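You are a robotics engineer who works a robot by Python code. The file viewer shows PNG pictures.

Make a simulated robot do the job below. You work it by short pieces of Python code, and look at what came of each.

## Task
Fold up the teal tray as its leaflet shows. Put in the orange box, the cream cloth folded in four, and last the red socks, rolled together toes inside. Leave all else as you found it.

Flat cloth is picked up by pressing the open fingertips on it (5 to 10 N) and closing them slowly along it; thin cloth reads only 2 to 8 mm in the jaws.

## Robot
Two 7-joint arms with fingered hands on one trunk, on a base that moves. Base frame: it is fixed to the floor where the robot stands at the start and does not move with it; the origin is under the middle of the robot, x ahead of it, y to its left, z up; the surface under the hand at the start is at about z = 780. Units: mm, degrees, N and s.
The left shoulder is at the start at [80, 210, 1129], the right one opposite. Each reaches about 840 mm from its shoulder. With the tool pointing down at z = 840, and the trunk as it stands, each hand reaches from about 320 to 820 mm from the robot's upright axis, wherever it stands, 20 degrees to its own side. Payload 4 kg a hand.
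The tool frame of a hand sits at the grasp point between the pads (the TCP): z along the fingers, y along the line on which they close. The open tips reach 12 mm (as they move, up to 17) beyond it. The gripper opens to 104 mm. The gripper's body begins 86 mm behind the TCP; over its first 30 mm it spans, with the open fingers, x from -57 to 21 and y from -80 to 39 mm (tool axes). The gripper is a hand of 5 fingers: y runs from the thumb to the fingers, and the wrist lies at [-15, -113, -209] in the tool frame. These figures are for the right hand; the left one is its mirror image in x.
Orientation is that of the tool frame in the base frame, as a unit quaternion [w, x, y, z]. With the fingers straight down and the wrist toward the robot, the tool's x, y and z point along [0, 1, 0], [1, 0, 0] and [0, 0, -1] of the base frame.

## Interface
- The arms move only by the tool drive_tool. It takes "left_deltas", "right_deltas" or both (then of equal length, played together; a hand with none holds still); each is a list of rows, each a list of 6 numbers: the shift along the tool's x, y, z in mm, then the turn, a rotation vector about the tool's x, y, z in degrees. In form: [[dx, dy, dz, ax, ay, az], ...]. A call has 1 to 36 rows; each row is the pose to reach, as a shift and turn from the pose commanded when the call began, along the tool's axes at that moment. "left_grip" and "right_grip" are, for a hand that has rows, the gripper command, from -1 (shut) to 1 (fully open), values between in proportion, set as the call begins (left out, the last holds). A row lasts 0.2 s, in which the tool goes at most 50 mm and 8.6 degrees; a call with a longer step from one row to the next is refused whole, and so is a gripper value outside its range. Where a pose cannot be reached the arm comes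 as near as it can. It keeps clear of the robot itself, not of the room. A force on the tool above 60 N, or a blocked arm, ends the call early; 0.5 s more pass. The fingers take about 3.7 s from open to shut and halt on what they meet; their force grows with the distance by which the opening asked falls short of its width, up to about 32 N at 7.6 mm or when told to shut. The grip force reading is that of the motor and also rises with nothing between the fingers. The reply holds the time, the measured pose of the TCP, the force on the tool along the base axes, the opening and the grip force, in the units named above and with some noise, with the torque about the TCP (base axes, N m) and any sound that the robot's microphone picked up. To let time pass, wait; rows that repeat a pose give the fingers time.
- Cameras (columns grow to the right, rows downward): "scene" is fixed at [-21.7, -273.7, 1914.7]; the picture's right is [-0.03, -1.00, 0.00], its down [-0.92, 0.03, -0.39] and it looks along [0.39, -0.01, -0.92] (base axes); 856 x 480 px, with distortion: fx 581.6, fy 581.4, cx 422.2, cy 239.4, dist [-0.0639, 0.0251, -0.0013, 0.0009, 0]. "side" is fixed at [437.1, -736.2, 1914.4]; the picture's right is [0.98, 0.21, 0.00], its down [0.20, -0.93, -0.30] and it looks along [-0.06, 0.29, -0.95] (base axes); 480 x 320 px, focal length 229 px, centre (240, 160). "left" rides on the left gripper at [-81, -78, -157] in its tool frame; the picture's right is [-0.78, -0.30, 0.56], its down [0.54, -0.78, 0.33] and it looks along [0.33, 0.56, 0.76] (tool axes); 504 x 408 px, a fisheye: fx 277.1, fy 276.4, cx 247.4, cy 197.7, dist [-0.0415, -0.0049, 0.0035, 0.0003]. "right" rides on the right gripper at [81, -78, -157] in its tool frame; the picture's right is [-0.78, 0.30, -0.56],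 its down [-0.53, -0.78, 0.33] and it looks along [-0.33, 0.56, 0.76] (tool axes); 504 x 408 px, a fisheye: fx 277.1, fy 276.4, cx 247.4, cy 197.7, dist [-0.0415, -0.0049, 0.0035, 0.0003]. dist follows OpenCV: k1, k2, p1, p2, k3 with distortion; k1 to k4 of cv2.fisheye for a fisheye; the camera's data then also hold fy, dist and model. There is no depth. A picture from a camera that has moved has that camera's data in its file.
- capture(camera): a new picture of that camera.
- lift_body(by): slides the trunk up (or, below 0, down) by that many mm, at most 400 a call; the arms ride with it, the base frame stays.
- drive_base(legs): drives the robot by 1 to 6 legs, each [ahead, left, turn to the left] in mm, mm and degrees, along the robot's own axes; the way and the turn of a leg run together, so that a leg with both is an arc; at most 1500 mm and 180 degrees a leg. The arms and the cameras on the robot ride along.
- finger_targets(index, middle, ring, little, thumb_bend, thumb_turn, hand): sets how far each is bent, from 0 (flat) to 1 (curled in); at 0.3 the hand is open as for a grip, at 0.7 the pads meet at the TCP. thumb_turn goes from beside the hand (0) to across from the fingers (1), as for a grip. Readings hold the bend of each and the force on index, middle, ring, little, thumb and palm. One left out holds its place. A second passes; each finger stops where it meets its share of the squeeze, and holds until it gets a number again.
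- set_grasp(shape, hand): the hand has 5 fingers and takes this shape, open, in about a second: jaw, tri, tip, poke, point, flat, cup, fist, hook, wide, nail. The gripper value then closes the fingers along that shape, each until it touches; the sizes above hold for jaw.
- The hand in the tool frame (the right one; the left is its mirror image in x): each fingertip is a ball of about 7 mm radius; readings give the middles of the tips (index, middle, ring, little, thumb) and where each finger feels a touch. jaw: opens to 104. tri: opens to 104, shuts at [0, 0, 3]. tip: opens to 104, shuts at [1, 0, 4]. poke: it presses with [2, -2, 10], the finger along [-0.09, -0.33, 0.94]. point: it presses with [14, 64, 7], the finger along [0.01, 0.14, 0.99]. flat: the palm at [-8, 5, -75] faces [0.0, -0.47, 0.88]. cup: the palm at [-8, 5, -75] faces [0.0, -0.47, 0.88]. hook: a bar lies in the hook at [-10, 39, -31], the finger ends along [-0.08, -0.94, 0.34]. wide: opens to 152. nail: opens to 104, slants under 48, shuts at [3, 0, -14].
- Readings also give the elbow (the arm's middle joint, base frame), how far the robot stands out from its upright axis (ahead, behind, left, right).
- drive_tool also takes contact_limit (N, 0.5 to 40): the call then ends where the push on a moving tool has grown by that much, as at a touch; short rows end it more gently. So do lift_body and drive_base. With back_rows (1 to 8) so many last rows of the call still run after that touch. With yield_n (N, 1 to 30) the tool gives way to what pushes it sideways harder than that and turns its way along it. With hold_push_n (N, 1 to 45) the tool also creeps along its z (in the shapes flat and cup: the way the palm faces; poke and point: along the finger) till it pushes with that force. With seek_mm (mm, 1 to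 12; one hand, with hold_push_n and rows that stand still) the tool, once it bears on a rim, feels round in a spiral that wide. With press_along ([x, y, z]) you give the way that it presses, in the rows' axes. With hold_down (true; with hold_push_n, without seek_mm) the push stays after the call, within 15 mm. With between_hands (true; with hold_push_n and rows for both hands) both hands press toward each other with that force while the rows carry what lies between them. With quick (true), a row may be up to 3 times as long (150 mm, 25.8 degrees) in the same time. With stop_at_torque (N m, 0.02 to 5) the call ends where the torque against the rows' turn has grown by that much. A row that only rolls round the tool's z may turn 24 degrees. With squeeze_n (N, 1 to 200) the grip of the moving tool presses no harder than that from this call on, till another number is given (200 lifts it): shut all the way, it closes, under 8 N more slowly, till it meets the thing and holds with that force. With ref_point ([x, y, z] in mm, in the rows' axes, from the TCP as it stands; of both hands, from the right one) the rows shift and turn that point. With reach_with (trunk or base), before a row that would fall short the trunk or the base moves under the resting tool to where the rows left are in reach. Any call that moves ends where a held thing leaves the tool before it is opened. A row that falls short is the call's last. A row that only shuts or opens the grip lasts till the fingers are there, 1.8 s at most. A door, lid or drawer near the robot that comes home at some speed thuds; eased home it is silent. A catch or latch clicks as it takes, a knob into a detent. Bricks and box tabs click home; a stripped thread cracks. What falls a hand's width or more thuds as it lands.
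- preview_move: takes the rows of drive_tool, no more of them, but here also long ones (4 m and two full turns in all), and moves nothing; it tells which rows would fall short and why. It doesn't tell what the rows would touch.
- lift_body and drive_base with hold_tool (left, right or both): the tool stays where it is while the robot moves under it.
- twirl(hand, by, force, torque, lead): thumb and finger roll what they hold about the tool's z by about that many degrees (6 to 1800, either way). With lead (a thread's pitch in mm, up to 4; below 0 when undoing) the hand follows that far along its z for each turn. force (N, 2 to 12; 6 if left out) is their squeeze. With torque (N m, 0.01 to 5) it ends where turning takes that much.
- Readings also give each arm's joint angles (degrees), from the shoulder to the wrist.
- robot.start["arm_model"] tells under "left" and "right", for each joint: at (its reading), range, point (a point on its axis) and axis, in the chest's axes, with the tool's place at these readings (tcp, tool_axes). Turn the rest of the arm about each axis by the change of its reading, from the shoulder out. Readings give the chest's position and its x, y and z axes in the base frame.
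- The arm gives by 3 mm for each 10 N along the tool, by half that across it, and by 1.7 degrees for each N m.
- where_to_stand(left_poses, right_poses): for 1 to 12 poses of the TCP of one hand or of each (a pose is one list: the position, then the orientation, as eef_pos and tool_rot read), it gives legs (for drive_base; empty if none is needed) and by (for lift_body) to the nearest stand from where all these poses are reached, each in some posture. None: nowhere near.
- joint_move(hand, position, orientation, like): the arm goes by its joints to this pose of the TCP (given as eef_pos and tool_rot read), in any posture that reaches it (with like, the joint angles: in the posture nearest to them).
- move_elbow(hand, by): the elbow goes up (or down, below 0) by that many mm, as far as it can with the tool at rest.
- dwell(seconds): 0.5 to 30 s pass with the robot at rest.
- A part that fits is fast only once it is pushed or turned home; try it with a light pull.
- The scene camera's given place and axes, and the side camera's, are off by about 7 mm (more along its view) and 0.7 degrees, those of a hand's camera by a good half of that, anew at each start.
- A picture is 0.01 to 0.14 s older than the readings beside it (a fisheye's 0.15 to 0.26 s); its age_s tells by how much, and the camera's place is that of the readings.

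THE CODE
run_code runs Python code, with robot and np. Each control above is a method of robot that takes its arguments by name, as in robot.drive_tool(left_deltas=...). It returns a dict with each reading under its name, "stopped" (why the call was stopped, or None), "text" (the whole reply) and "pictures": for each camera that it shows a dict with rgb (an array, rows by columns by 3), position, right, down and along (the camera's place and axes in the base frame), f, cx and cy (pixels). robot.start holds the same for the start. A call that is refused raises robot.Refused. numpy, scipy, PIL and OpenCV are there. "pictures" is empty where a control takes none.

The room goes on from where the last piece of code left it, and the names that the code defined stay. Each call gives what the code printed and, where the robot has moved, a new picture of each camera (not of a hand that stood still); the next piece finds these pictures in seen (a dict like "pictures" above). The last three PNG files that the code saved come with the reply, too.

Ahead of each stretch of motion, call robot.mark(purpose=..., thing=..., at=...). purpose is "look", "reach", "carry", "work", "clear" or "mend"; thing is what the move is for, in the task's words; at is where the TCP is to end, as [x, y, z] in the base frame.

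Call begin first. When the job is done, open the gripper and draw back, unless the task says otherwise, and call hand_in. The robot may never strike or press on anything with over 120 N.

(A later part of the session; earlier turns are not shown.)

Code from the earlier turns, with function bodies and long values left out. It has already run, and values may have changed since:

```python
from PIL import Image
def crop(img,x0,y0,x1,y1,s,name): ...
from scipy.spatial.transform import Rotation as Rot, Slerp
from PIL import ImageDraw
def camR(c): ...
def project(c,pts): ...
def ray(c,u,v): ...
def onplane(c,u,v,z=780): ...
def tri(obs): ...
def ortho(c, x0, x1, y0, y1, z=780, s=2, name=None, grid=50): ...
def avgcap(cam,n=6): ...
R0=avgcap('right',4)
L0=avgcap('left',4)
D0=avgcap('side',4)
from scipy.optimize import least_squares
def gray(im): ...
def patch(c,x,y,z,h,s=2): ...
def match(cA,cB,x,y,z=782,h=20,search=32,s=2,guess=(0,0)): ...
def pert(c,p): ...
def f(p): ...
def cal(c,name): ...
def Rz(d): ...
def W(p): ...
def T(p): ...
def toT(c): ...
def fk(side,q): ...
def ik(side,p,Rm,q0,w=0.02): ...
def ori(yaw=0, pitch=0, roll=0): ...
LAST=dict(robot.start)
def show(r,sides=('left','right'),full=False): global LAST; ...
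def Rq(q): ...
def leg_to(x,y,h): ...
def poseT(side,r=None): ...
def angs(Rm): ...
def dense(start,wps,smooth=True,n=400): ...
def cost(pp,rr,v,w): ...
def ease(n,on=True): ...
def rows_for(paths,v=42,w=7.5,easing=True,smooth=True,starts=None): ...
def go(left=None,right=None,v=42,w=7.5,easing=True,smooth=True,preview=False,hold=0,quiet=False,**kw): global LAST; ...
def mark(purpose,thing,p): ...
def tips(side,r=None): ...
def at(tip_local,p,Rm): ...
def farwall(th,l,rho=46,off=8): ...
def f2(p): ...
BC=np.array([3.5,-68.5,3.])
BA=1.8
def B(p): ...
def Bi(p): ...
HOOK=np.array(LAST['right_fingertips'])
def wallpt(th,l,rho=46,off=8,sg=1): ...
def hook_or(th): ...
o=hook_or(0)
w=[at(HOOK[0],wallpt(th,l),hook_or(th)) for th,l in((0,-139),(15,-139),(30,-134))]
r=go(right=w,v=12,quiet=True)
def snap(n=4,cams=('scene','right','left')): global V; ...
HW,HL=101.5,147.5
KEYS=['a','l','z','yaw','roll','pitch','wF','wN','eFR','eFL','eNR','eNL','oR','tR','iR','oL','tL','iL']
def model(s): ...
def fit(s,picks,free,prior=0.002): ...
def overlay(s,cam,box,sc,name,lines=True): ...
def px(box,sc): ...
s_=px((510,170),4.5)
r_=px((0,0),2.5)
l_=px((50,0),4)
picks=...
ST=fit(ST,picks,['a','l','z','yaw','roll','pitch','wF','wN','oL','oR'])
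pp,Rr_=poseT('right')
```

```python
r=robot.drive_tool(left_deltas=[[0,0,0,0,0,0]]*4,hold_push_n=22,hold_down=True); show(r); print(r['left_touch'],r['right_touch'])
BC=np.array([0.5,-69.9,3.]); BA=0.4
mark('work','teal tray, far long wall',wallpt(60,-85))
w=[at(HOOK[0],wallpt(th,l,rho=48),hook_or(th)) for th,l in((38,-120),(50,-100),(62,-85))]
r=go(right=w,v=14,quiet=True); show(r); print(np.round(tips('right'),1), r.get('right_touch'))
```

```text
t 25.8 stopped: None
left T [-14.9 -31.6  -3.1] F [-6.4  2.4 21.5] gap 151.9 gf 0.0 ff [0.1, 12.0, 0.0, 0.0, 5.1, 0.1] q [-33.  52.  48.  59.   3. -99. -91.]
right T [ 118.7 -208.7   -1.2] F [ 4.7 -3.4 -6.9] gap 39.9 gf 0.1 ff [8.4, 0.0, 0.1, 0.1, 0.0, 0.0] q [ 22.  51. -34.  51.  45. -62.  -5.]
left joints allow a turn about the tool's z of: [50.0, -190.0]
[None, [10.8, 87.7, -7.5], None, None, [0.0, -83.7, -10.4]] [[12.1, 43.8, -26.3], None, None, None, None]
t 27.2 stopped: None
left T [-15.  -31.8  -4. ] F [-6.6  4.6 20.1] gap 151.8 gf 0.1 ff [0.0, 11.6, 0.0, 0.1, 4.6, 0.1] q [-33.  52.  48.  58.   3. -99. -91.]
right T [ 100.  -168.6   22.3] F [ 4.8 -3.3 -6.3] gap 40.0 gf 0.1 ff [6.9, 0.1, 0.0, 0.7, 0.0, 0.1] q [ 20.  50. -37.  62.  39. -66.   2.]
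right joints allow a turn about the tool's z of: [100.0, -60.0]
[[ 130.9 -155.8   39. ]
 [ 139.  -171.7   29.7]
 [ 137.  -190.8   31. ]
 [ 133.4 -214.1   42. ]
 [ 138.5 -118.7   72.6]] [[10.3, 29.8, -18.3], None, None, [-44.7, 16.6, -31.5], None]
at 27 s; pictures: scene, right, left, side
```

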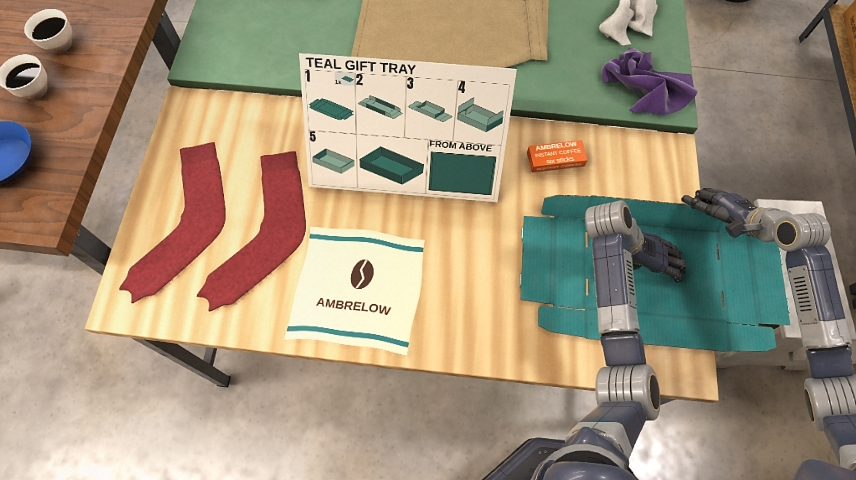

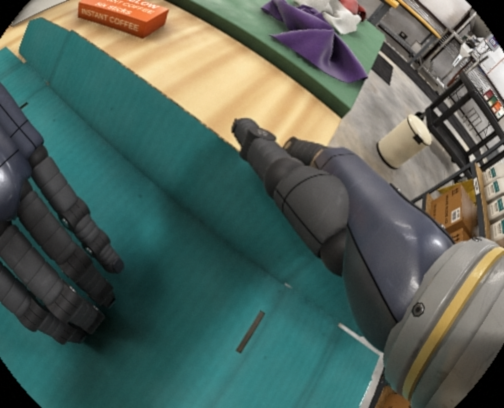

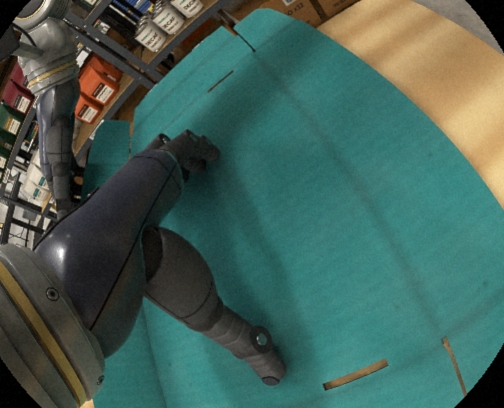

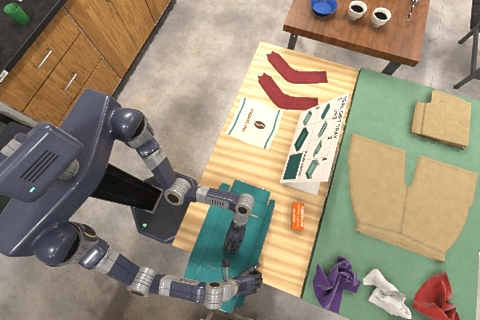

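```python
mark('work','teal tray, far long wall',wallpt(128,-72))
w=[at(HOOK[0],wallpt(th,l,rho=47,off=6),hook_or(th)) for th,l in((78,-76),(95,-72),(112,-72),(128,-72))]
r=go(right=w,v=14,hold=1,quiet=True); show(r); print(np.round(tips('right'),1), r.get('right_touch'))
Vp=snap(2)
w=[at(HOOK[0],wallpt(th,-72,rho=47,off=6),hook_or(th)) for th in(110,92,75)]
r=go(right=w,v=18,quiet=True); show(r); print(np.round(tips('right'),1), r.get('right_touch'))
snap(3)
a=Image.fromarray(Vp['right']['rgb']).resize((1008,816)); a.save('a.png')
overlay(ST,'right',(0,0,400,408),2.5,'b.png',False); overlay(ST,'scene',(510,170,800,360),4.5,'c.png',False)
```

```text
t 29.2 stopped: None
left T [-14.4 -31.4  -4.6] F [-5.4  4.  21.7] gap 151.9 gf 0.0 ff [0.1, 12.3, 0.1, 0.0, 5.8, 0.0] q [-33.  52.  48.  58.   3. -99. -92.]
right T [  46.9 -154.2   31.5] F [ 5.3 -0.7  1.4] gap 39.8 gf 0.1 ff [5.2, 0.0, 0.0, 0.0, 0.1, 0.0] q [ 22.  42. -45.  81.  22. -75.  15.]
right joints allow a turn about the tool's z of: [120.0, -100.0]
[[  77.9 -140.1   48.2]
 [  85.3 -157.3   41.7]
 [  82.4 -175.7   46.5]
 [  77.1 -196.2   61.7]
 [  85.1  -96.9   73.4]] [[11.5, 28.1, -10.2], None, None, None, None]
t 31.3 stopped: None
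left T [-14.5 -31.7  -4.4] F [-6.   3.3 21.9] gap 151.9 gf 0.0 ff [0.0, 12.0, 0.0, 0.0, 6.1, 0.1] q [-33.  52.  48.  58.   3. -99. -91.]
right T [  88.4 -152.4   30.6] F [-1.1  0.  -0.6] gap 40.0 gf 0.0 ff [0.9, 0.0, 0.0, 0.0, 0.0, 0.1] q [ 20.  49. -39.  66.  36. -68.   6.]
right joints allow a turn about the tool's z of: [110.0, -70.0]
[[ 119.1 -138.9   48.2]
 [ 127.3 -154.4   38.8]
 [ 125.7 -173.4   40.8]
 [ 122.4 -196.4   52.7]
 [ 124.9  -99.8   79.6]] [[9.4, 28.2, -17.9], None, None, None, None]
at 31 s; pictures: scene, right, side, a.png, b.png, c.png
```

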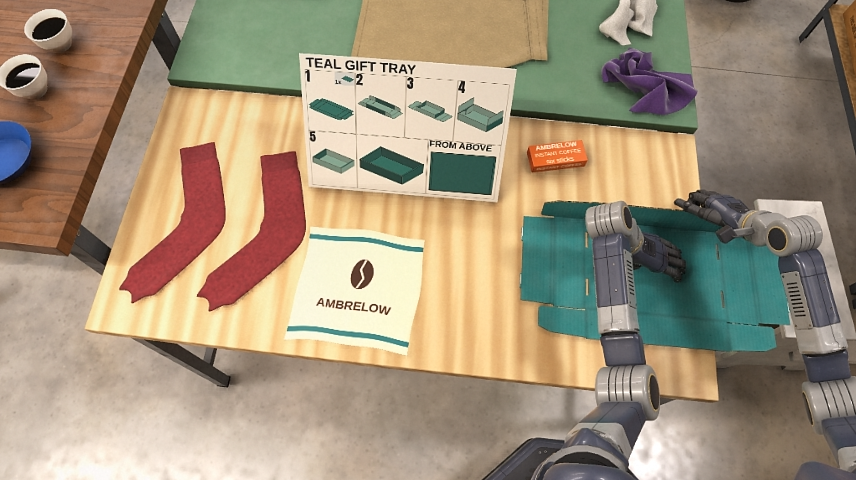

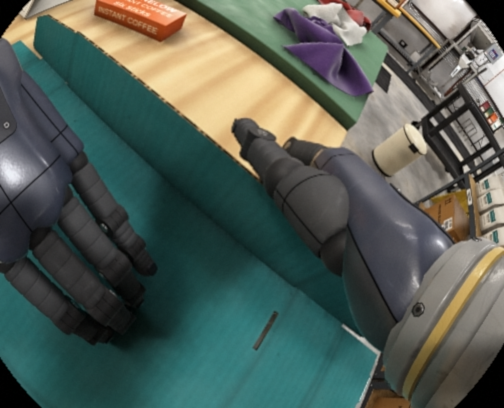

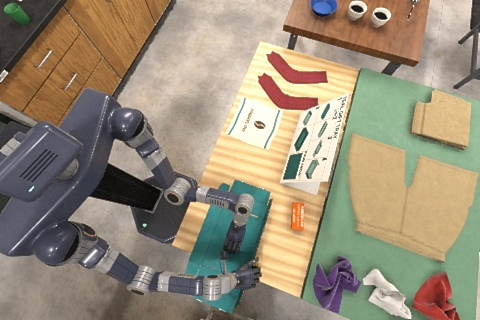

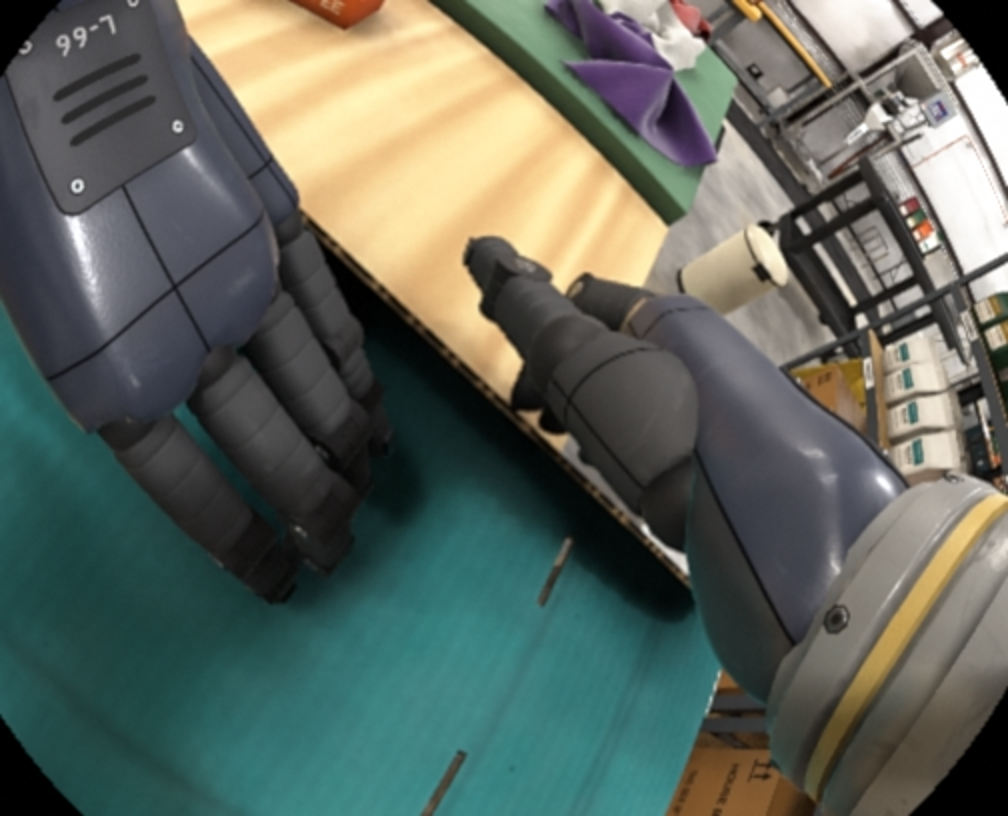

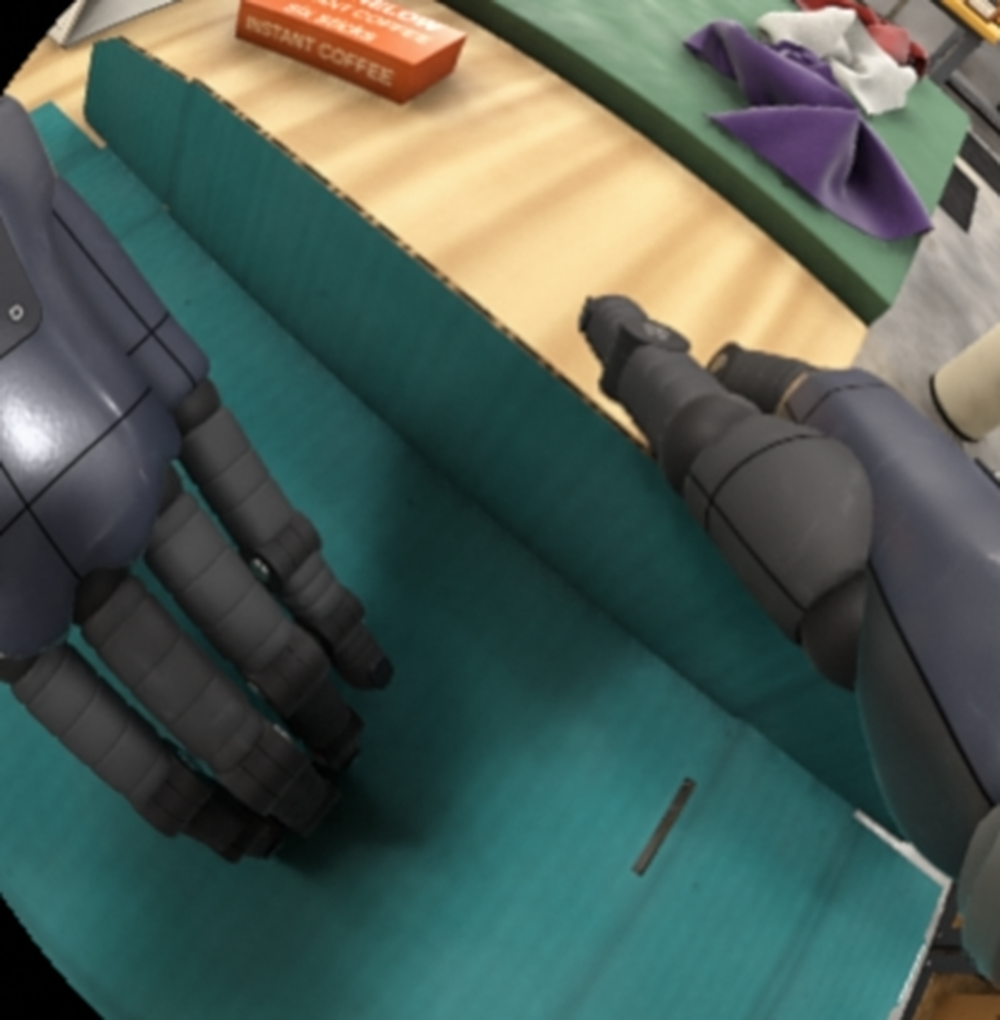

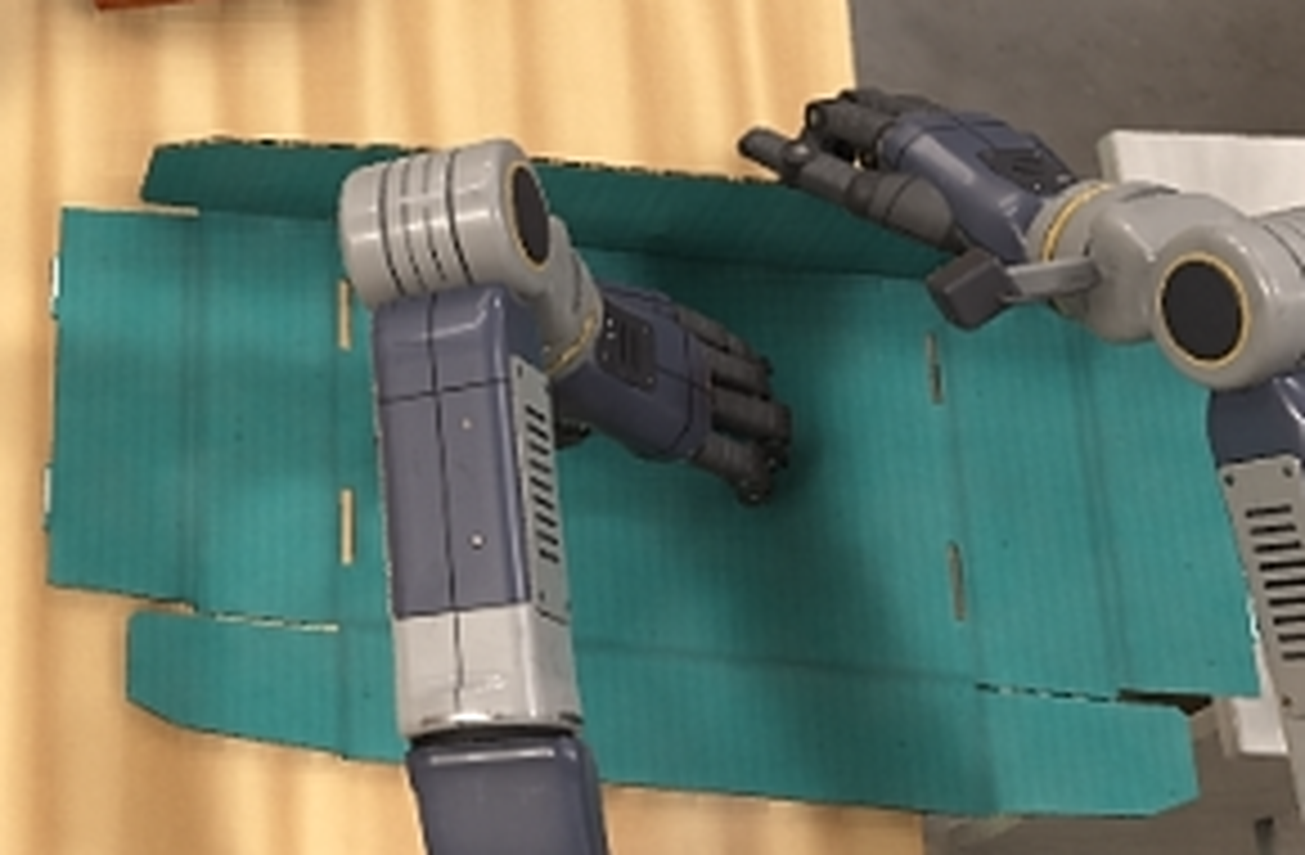

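```python
HOOK=np.array(LAST['right_fingertips'])
def hook_or(th): return ori(BA+np.interp(th,[0,20,60,90,130,165],[6,8,14,15,8,4]),0,np.interp(th,[0,40,90,130,165],[18,16,7,0,-3]))
def wallpose(th,l,rho,off,o,tipsl,sg=1,use=(0,1,2,3)):
    p,Rm=at(tipsl[0],wallpt(th,l,rho,off,sg),o); t=np.radians(th); n=Rz(BA)@np.array([sg*np.sin(t),0,-np.cos(t)])
    d=(tipsl[list(use)]@Rm.T+p-B((sg*101.5,0,0)))@n
    return (p+n*(off-d.min()),Rm)
mark('work','teal tray, far long wall',wallpt(162,-110))
w=[wallpose(th,l,47,7,hook_or(th),HOOK) for th,l in((95,-90),(112,-104),(130,-110),(146,-110),(162,-110))]
r=go(right=w,v=15,hold=2,quiet=True); show(r); print(np.round(tips('right'),1), r.get('right_touch'))
```

```text
t 33.6 stopped: None
left T [-14.3 -32.2  -4.9] F [-3.4  1.3 20.2] gap 151.9 gf 0.1 ff [0.1, 12.9, 0.0, 0.0, 6.0, 0.0] q [-33.  52.  48.  58.   3. -98. -91.]
right T [  33.5 -190.6   22.1] F [13.   2.5 12.8] gap 39.8 gf 0.1 ff [11.7, 5.6, 0.1, 0.1, 0.0, 0.0] q [ 26.  37. -46.  86.  13. -76.  18.]
right joints allow a turn about the tool's z of: [130.0, -120.0]
[[  65.4 -179.3   39.2]
 [  72.2 -197.    34.7]
 [  65.8 -215.2   39.2]
 [  57.7 -234.3   55. ]
 [  76.8 -136.1   62.7]] [[11.2, 28.5, -10.7], [-5.8, 33.4, -4.2], None, None, None]
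at 34 s; pictures: scene, right, side
```

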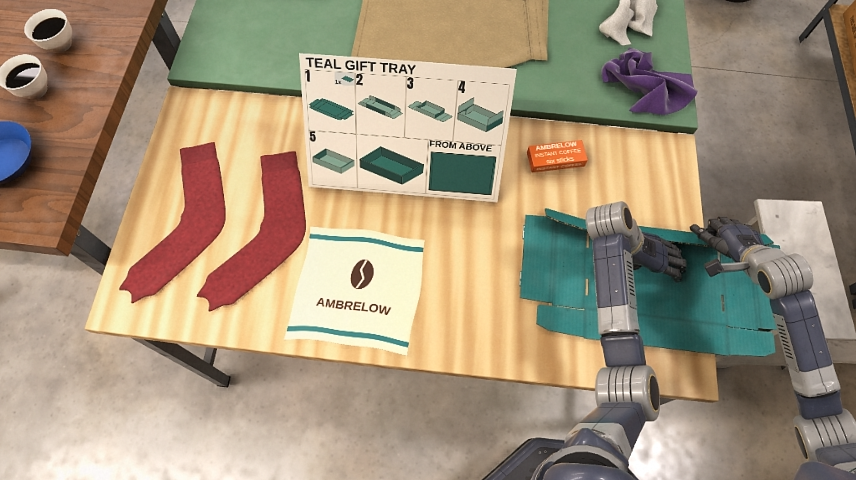

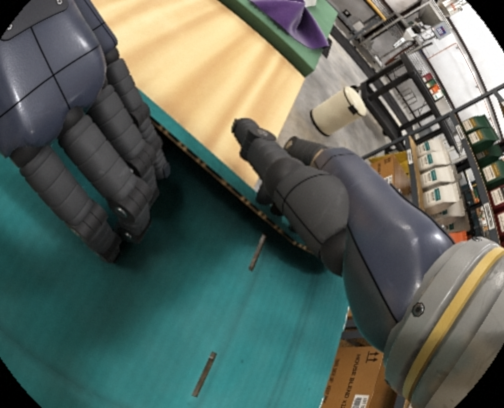

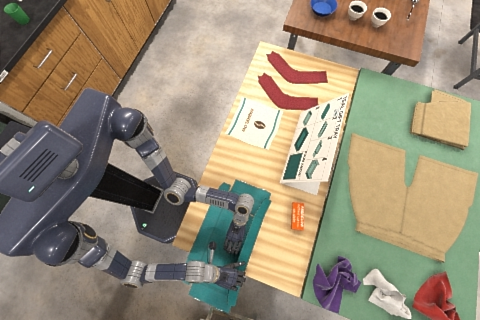

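```python
Vp=snap(3)
overlay(ST,'scene',(510,170,800,370),4.5,'a.png',False)
mark('clear','teal tray, far long wall',wallpt(70,-110))
BC=np.array([-5,-70.,3.]); BA=-2.0
w=[wallpose(th,-110,47,7,hook_or(th),HOOK) for th in(135,112,90,68)]
r=go(right=w,v=20,quiet=True); show(r); print(np.round(tips('right'),1), r.get('right_touch'))
snap(3)
overlay(ST,'right',(0,0,400,408),2.5,'b.png',False); overlay(ST,'scene',(510,170,800,370),4.5,'c.png',False)
```

```text
t 35.1 stopped: None
left T [-13.  -32.1  -5.1] F [-1.3  1.9 21.3] gap 151.9 gf 0.0 ff [0.0, 12.3, 0.0, 0.1, 6.6, 0.0] q [-33.  51.  48.  58.   3. -98. -91.]
right T [  79.4 -195.    14.8] F [-1.1  0.   2.2] gap 40.0 gf 0.0 ff [0.0, 0.0, 0.1, 0.0, 0.8, 0.0] q [ 25.  47. -39.  66.  38. -69.   2.]
right joints allow a turn about the tool's z of: [110.0, -70.0]
[[ 110.1 -183.4   31.3]
 [ 117.6 -198.9   21.5]
 [ 116.1 -217.7   23.4]
 [ 112.2 -240.7   35.1]
 [ 119.9 -145.1   63.7]] [None, None, None, None, [46.4, 35.2, -41.1]]
at 35 s; pictures: scene, right, side, a.png, b.png, c.png
```

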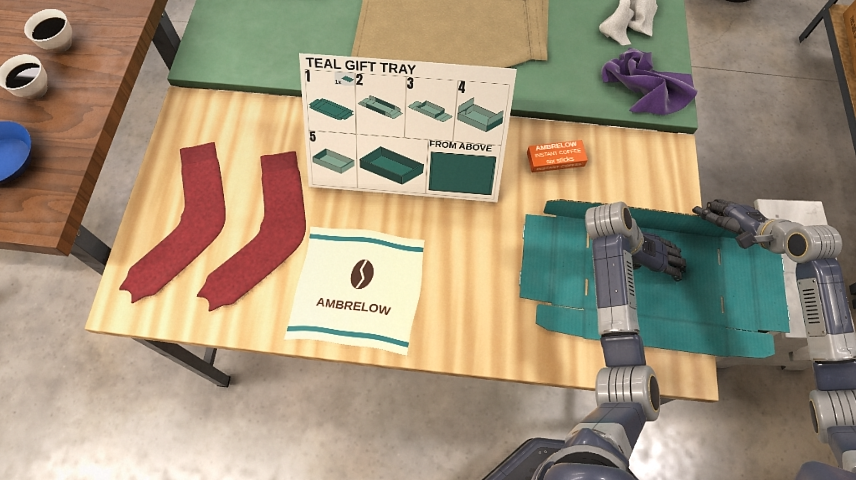

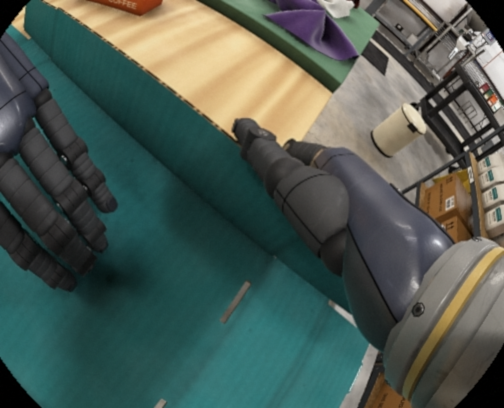

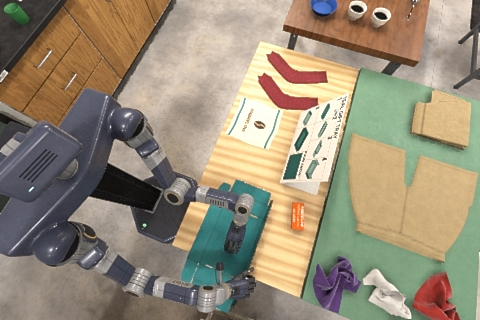

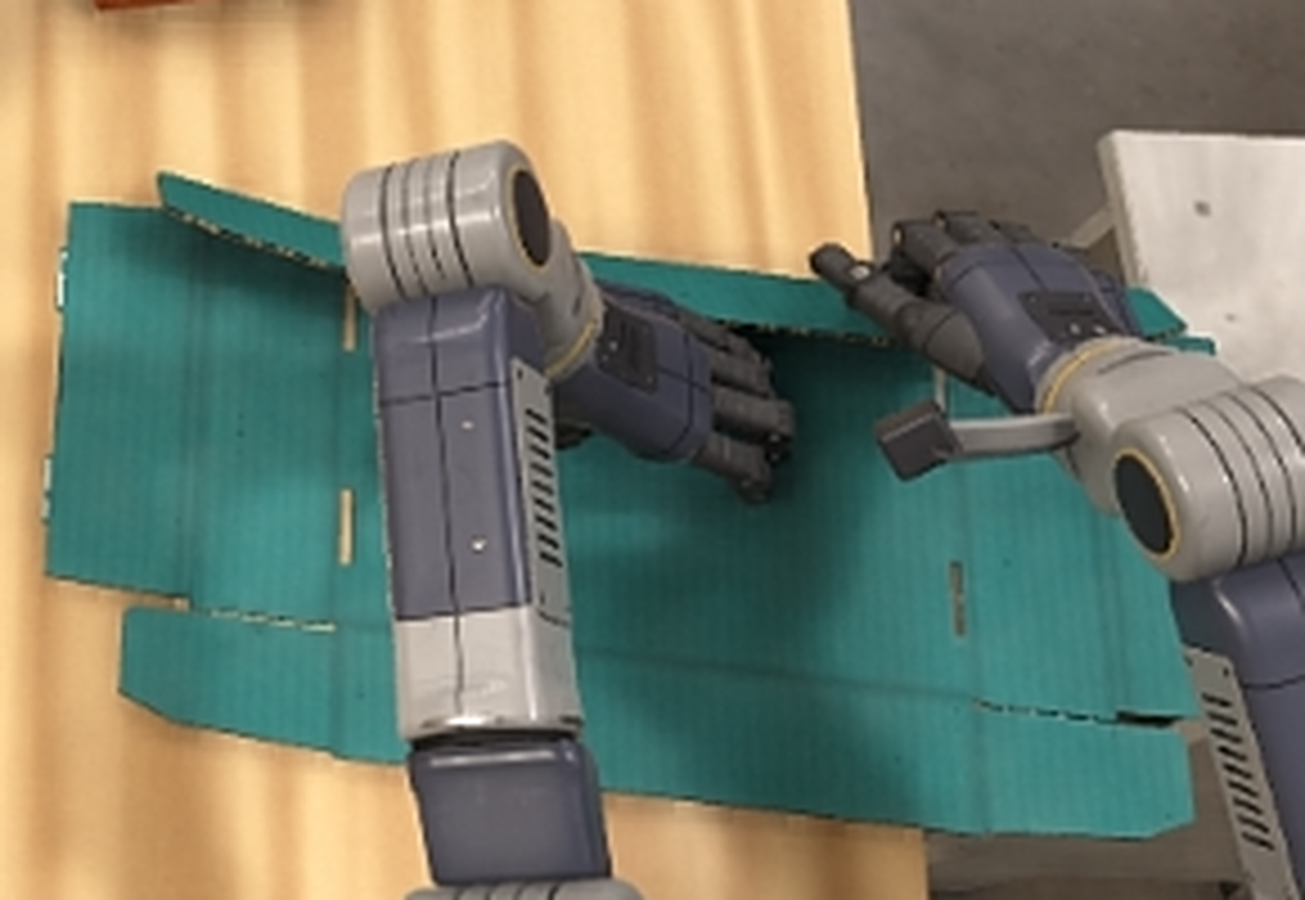

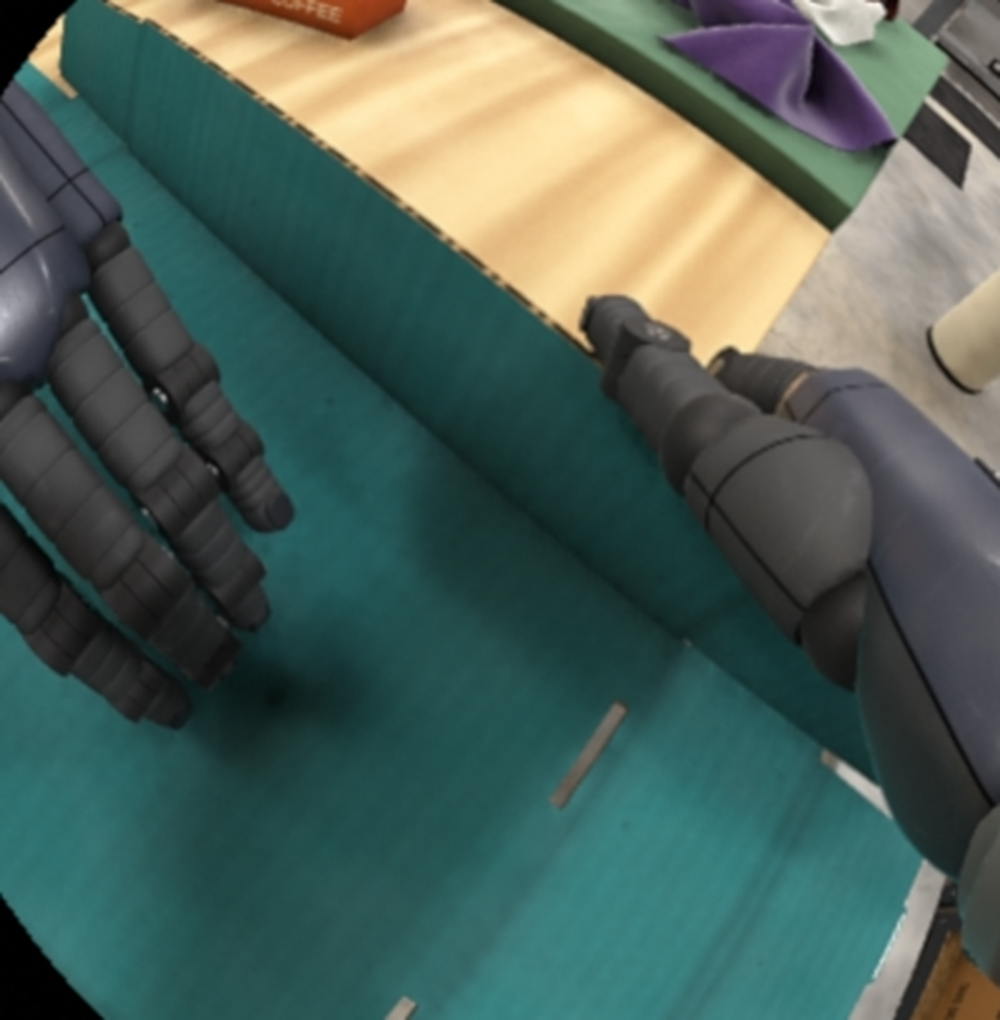

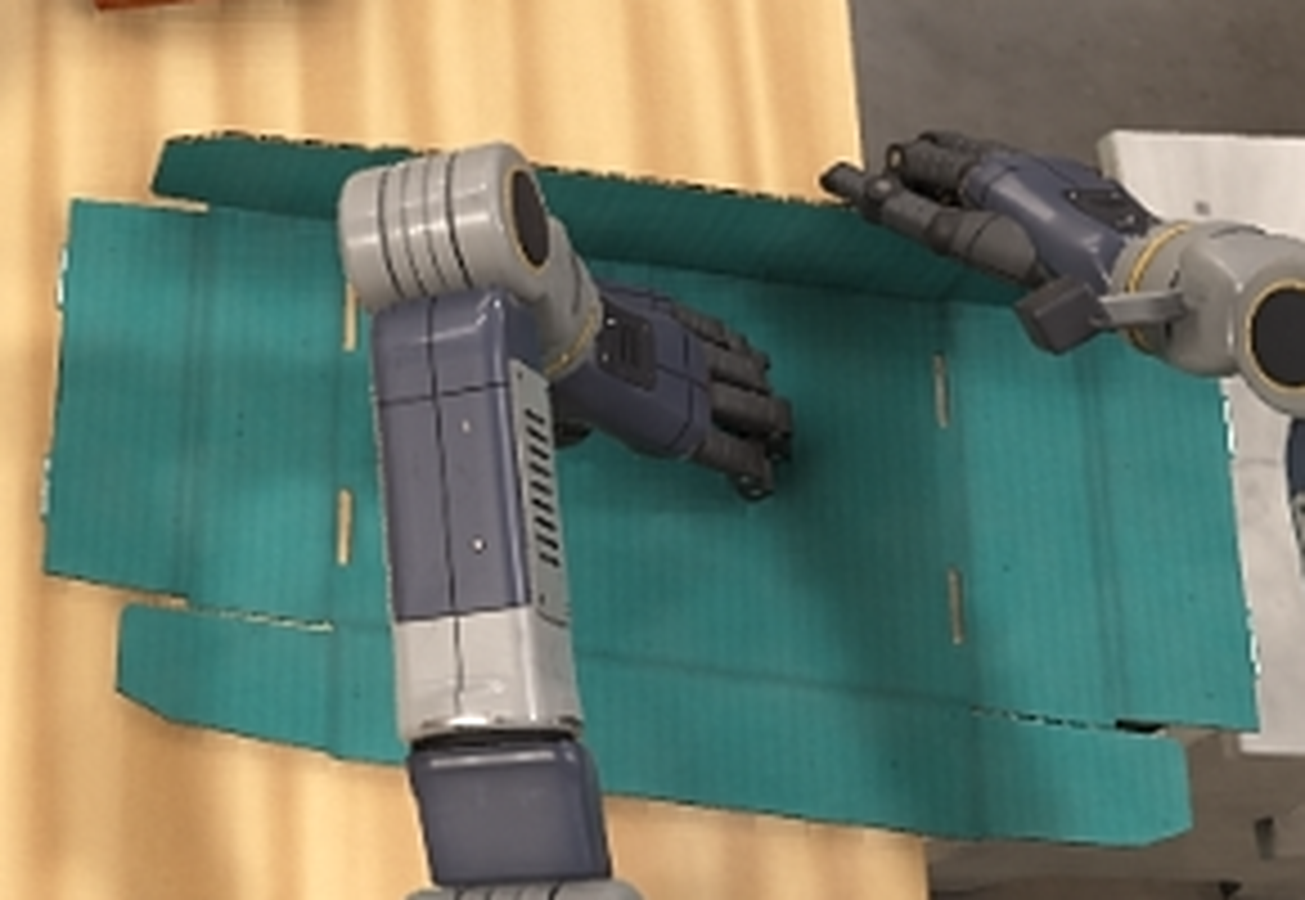

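```python
s_=px((510,170),4.5); r_=px((0,0),2.5)
picks=[('scene','iFL',s_(72,198)),('scene','iNL',s_(44,571)),('scene','sNL',s_(344,527)),('scene','sFR',s_(940,391)),('scene','sNR',s_(956,604)),('scene','iNR',s_(1258,731)),('scene','eFL4',s_(228,133)),('scene','eFL3',s_(166,141)),('scene','eFL2',s_(151,186)),('scene','wNL',s_(335,760)),('scene','eNR3',s_(1191,829)),
('right','wFL',r_(146,20)),('right','cFR',r_(688,643)),('right','sFRo',r_(620,705)),('right','sFRi',r_(557,805)),('right','iFR',r_(924,860)),('right','eFL2',r_(61,66))]
ST.update(roll=0,pitch=0,wF=80,z=3.5,oL=0,oR=0,wN=0)
ST=fit(ST,picks,['a','l','z','yaw','wF','eFL'])
Vn=V; V=Vp
picks=[('scene','iFL',s_(70,202)),('scene','iNL',s_(45,574)),('scene','sNL',s_(345,527)),('scene','sNR',s_(958,598)),('scene','eFL3',s_(163,207)),('scene','eFL2',s_(160,175)),('scene','eFL4',s_(220,237)),('scene','wNL',s_(337,760)),('scene','eNR3',s_(1193,818))]
S_=fit(dict(ST,wF=140,eFL=-20),picks,['a','l','yaw','wF','eFL']); overlay(S_,'right',(0,0,400,408),2.5,'a.png');overlay(S_,'scene',(510,170,800,370),4.5,'c.png')
V=Vn; overlay(ST,'right',(0,0,400,408),2.5,'b.png')
```

```text
{'a': -4.7, 'l': -70.8, 'z': 2.5, 'yaw': -1.6, 'wF': 79.9, 'eFL': -1.3} res [0.7 0.3 1.1 0.5 0.2 0.6 0.9 1.3 0.7 1.9 0.6 0.4 2.5 1.6 1.8 3.5 1.3]
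{'a': -3.4, 'l': -70.7, 'yaw': -0.9, 'wF': 143.0, 'eFL': -11.0} res [0.6 0.8 1.  0.5 1.1 0.6 1.2 1.  0.4]
at 35 s; pictures: a.png, c.png, b.png
```

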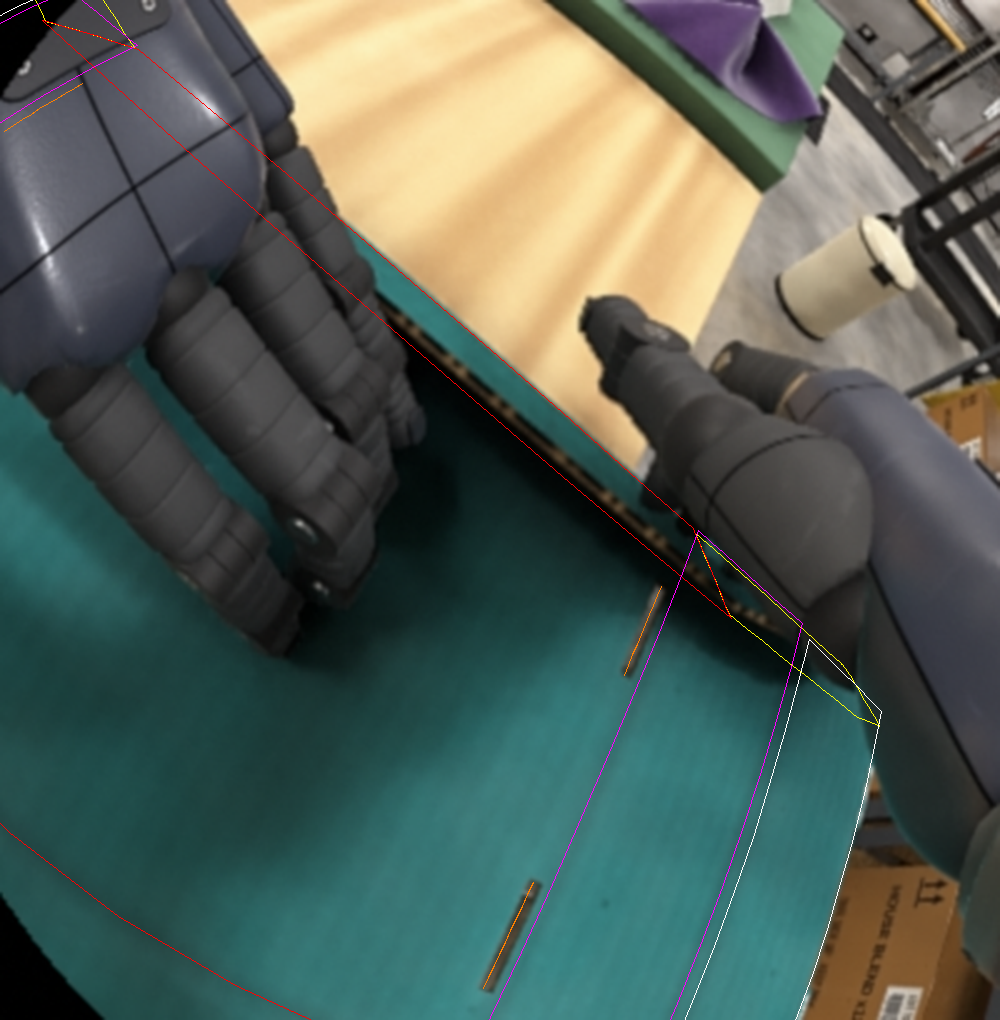

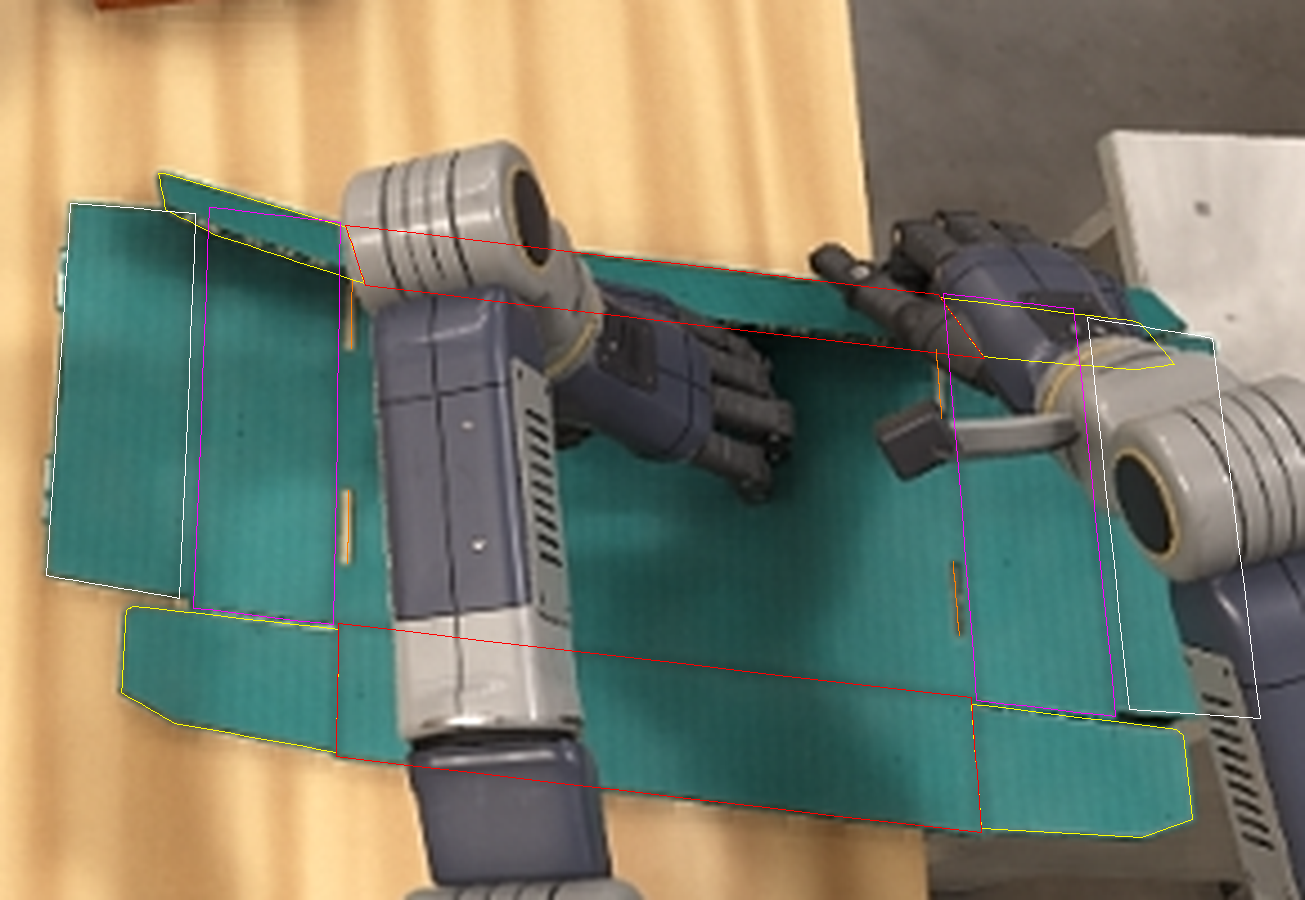

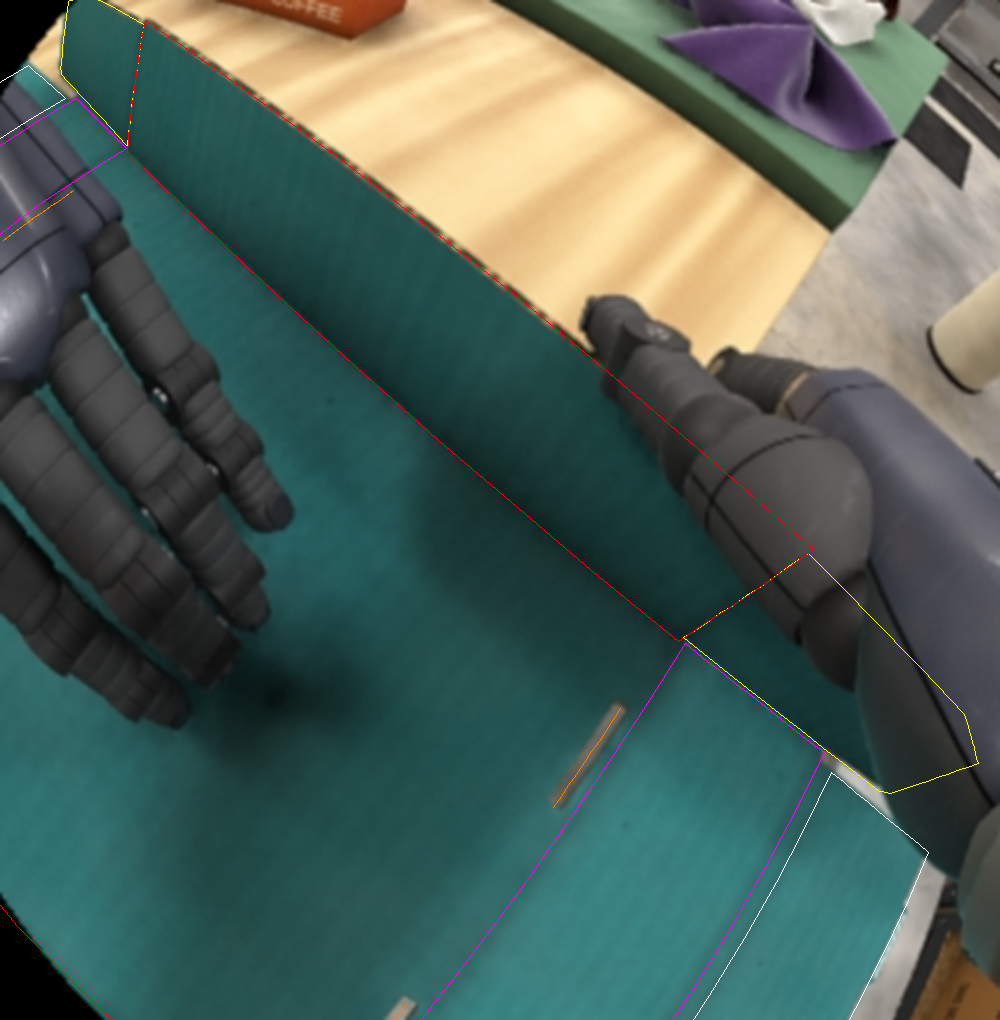

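```python
def toTool(c,side,r):
    c=dict(cal(c,side)); R=Rq(r[side+'_tool_rot']); c['position']=R.T@(np.array(c['position'])-np.array(r[side+'_eef_pos']))
    for k in('right','down','along'): c[k]=R.T@np.array(c[k])
    return c
Lt=toTool(L0,'left',robot.start); Rt=toTool(R0,'right',robot.start)
def onx(c,u,v,x):
    d=ray(c,u,v);p=c['position'];return p+d*(x-p[0])/d[0]
print(project(Lt,robot.start['left_fingertips']),project(Rt,robot.start['right_fingertips']))
for x in(-7,-9): print('thumb IP',onx(Lt,268,317.5,x))
for x in(-13,-15,-17): print('DIP',onx(Lt,229.3,174.8,x),'PIP',onx(Lt,213.3,168.8,x))
crop(L0['rgb'],130,130,310,360,5,'a.png')
crop(D0['rgb'],265,25,330,90,14,'b.png')
```

```text
[[233.95498146 181.71377866]
 [218.8558574  193.0768858 ]
 [201.00920151 201.0212408 ]
 [173.29177342 206.08772114]
 [275.62505073 327.70760468]] [[257.58169835 182.48348504]
 [273.49903753 192.88605202]
 [290.83401378 202.42629548]
 [319.61835969 206.65391714]
 [215.34322721 325.773846  ]]
thumb IP [ -7.         -53.82267461 -16.62430452]
thumb IP [ -9.         -54.46313889 -20.29546404]
DIP [-13.          51.33175086 -14.11914505] PIP [-13.          46.16669391 -34.08700504]
DIP [-15.          47.60195736 -18.18034149] PIP [-15.          42.58592157 -37.57209295]
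DIP [-17.          43.87216387 -22.24153793] PIP [-17.          39.00514922 -41.05718085]
at 35 s; pictures: a.png, b.png
```

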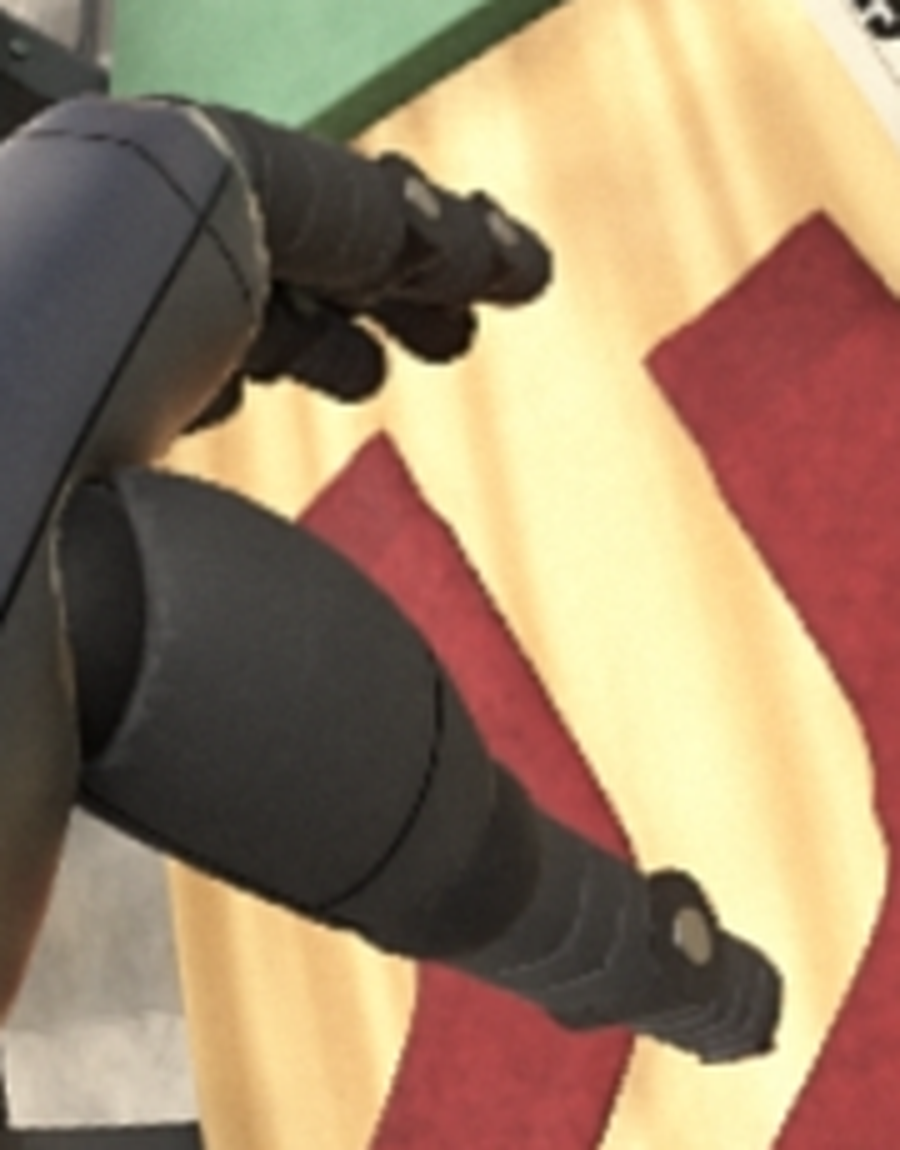

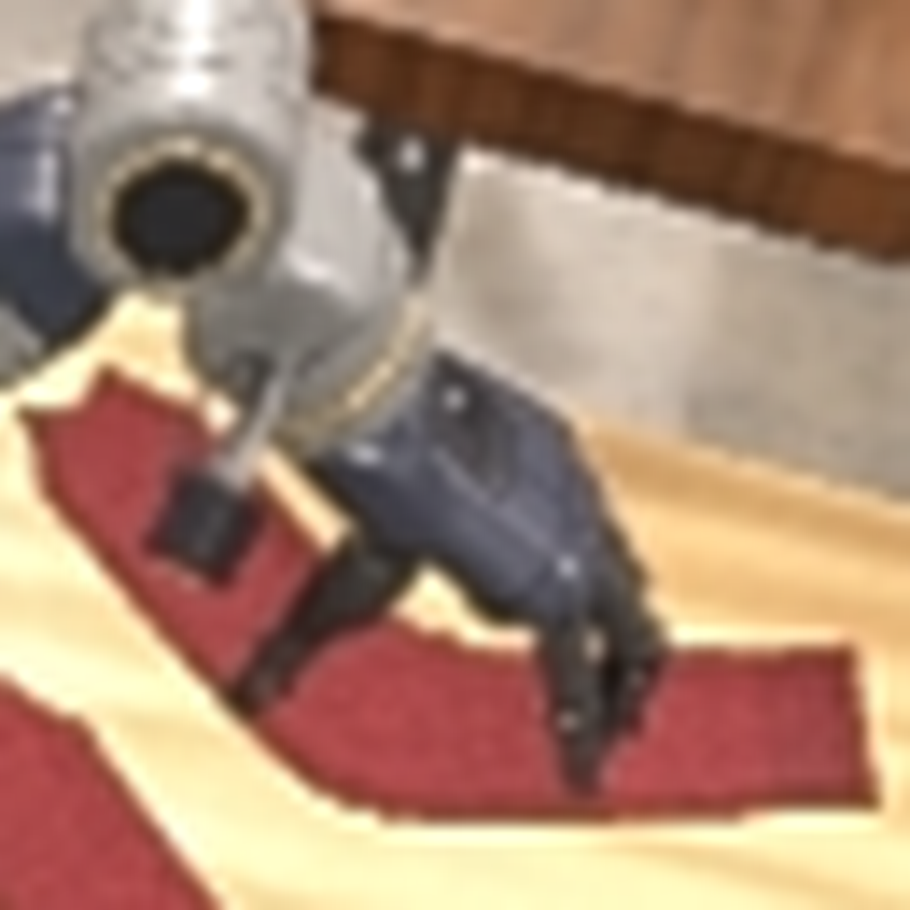

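```python
p0,o0=poseT('right')
oN=ori(0,-8,15)
path=[(p0+[22,-4,14],o0),(p0+[20,-12,72],ori(8,0,14)),((-40,-222,100),ori(4,-4,14)),((-200,-222,80),oN),((-275,-218,55),oN)]
go(right=path,preview=True)
go(right=path+[((-285,-216,-15),oN),((-245,-216,-20),oN)],preview=True)
```

```text
13 rows; every row is in reach
right fingertips at the last pose, as now bent (base frame): [[139.0, -891.0, 848.0], [141.0, -907.0, 837.0], [132.0, -924.0, 838.0], [121.0, -945.0, 849.0], [166.0, -861.0, 881.0]]
16 rows; every row is in reach
right fingertips at the last pose, as now bent (base frame): [[169.0, -893.0, 773.0], [170.0, -909.0, 762.0], [162.0, -927.0, 763.0], [151.0, -948.0, 774.0], [196.0, -864.0, 806.0]]
at 35 s; pictures: scene, side
```

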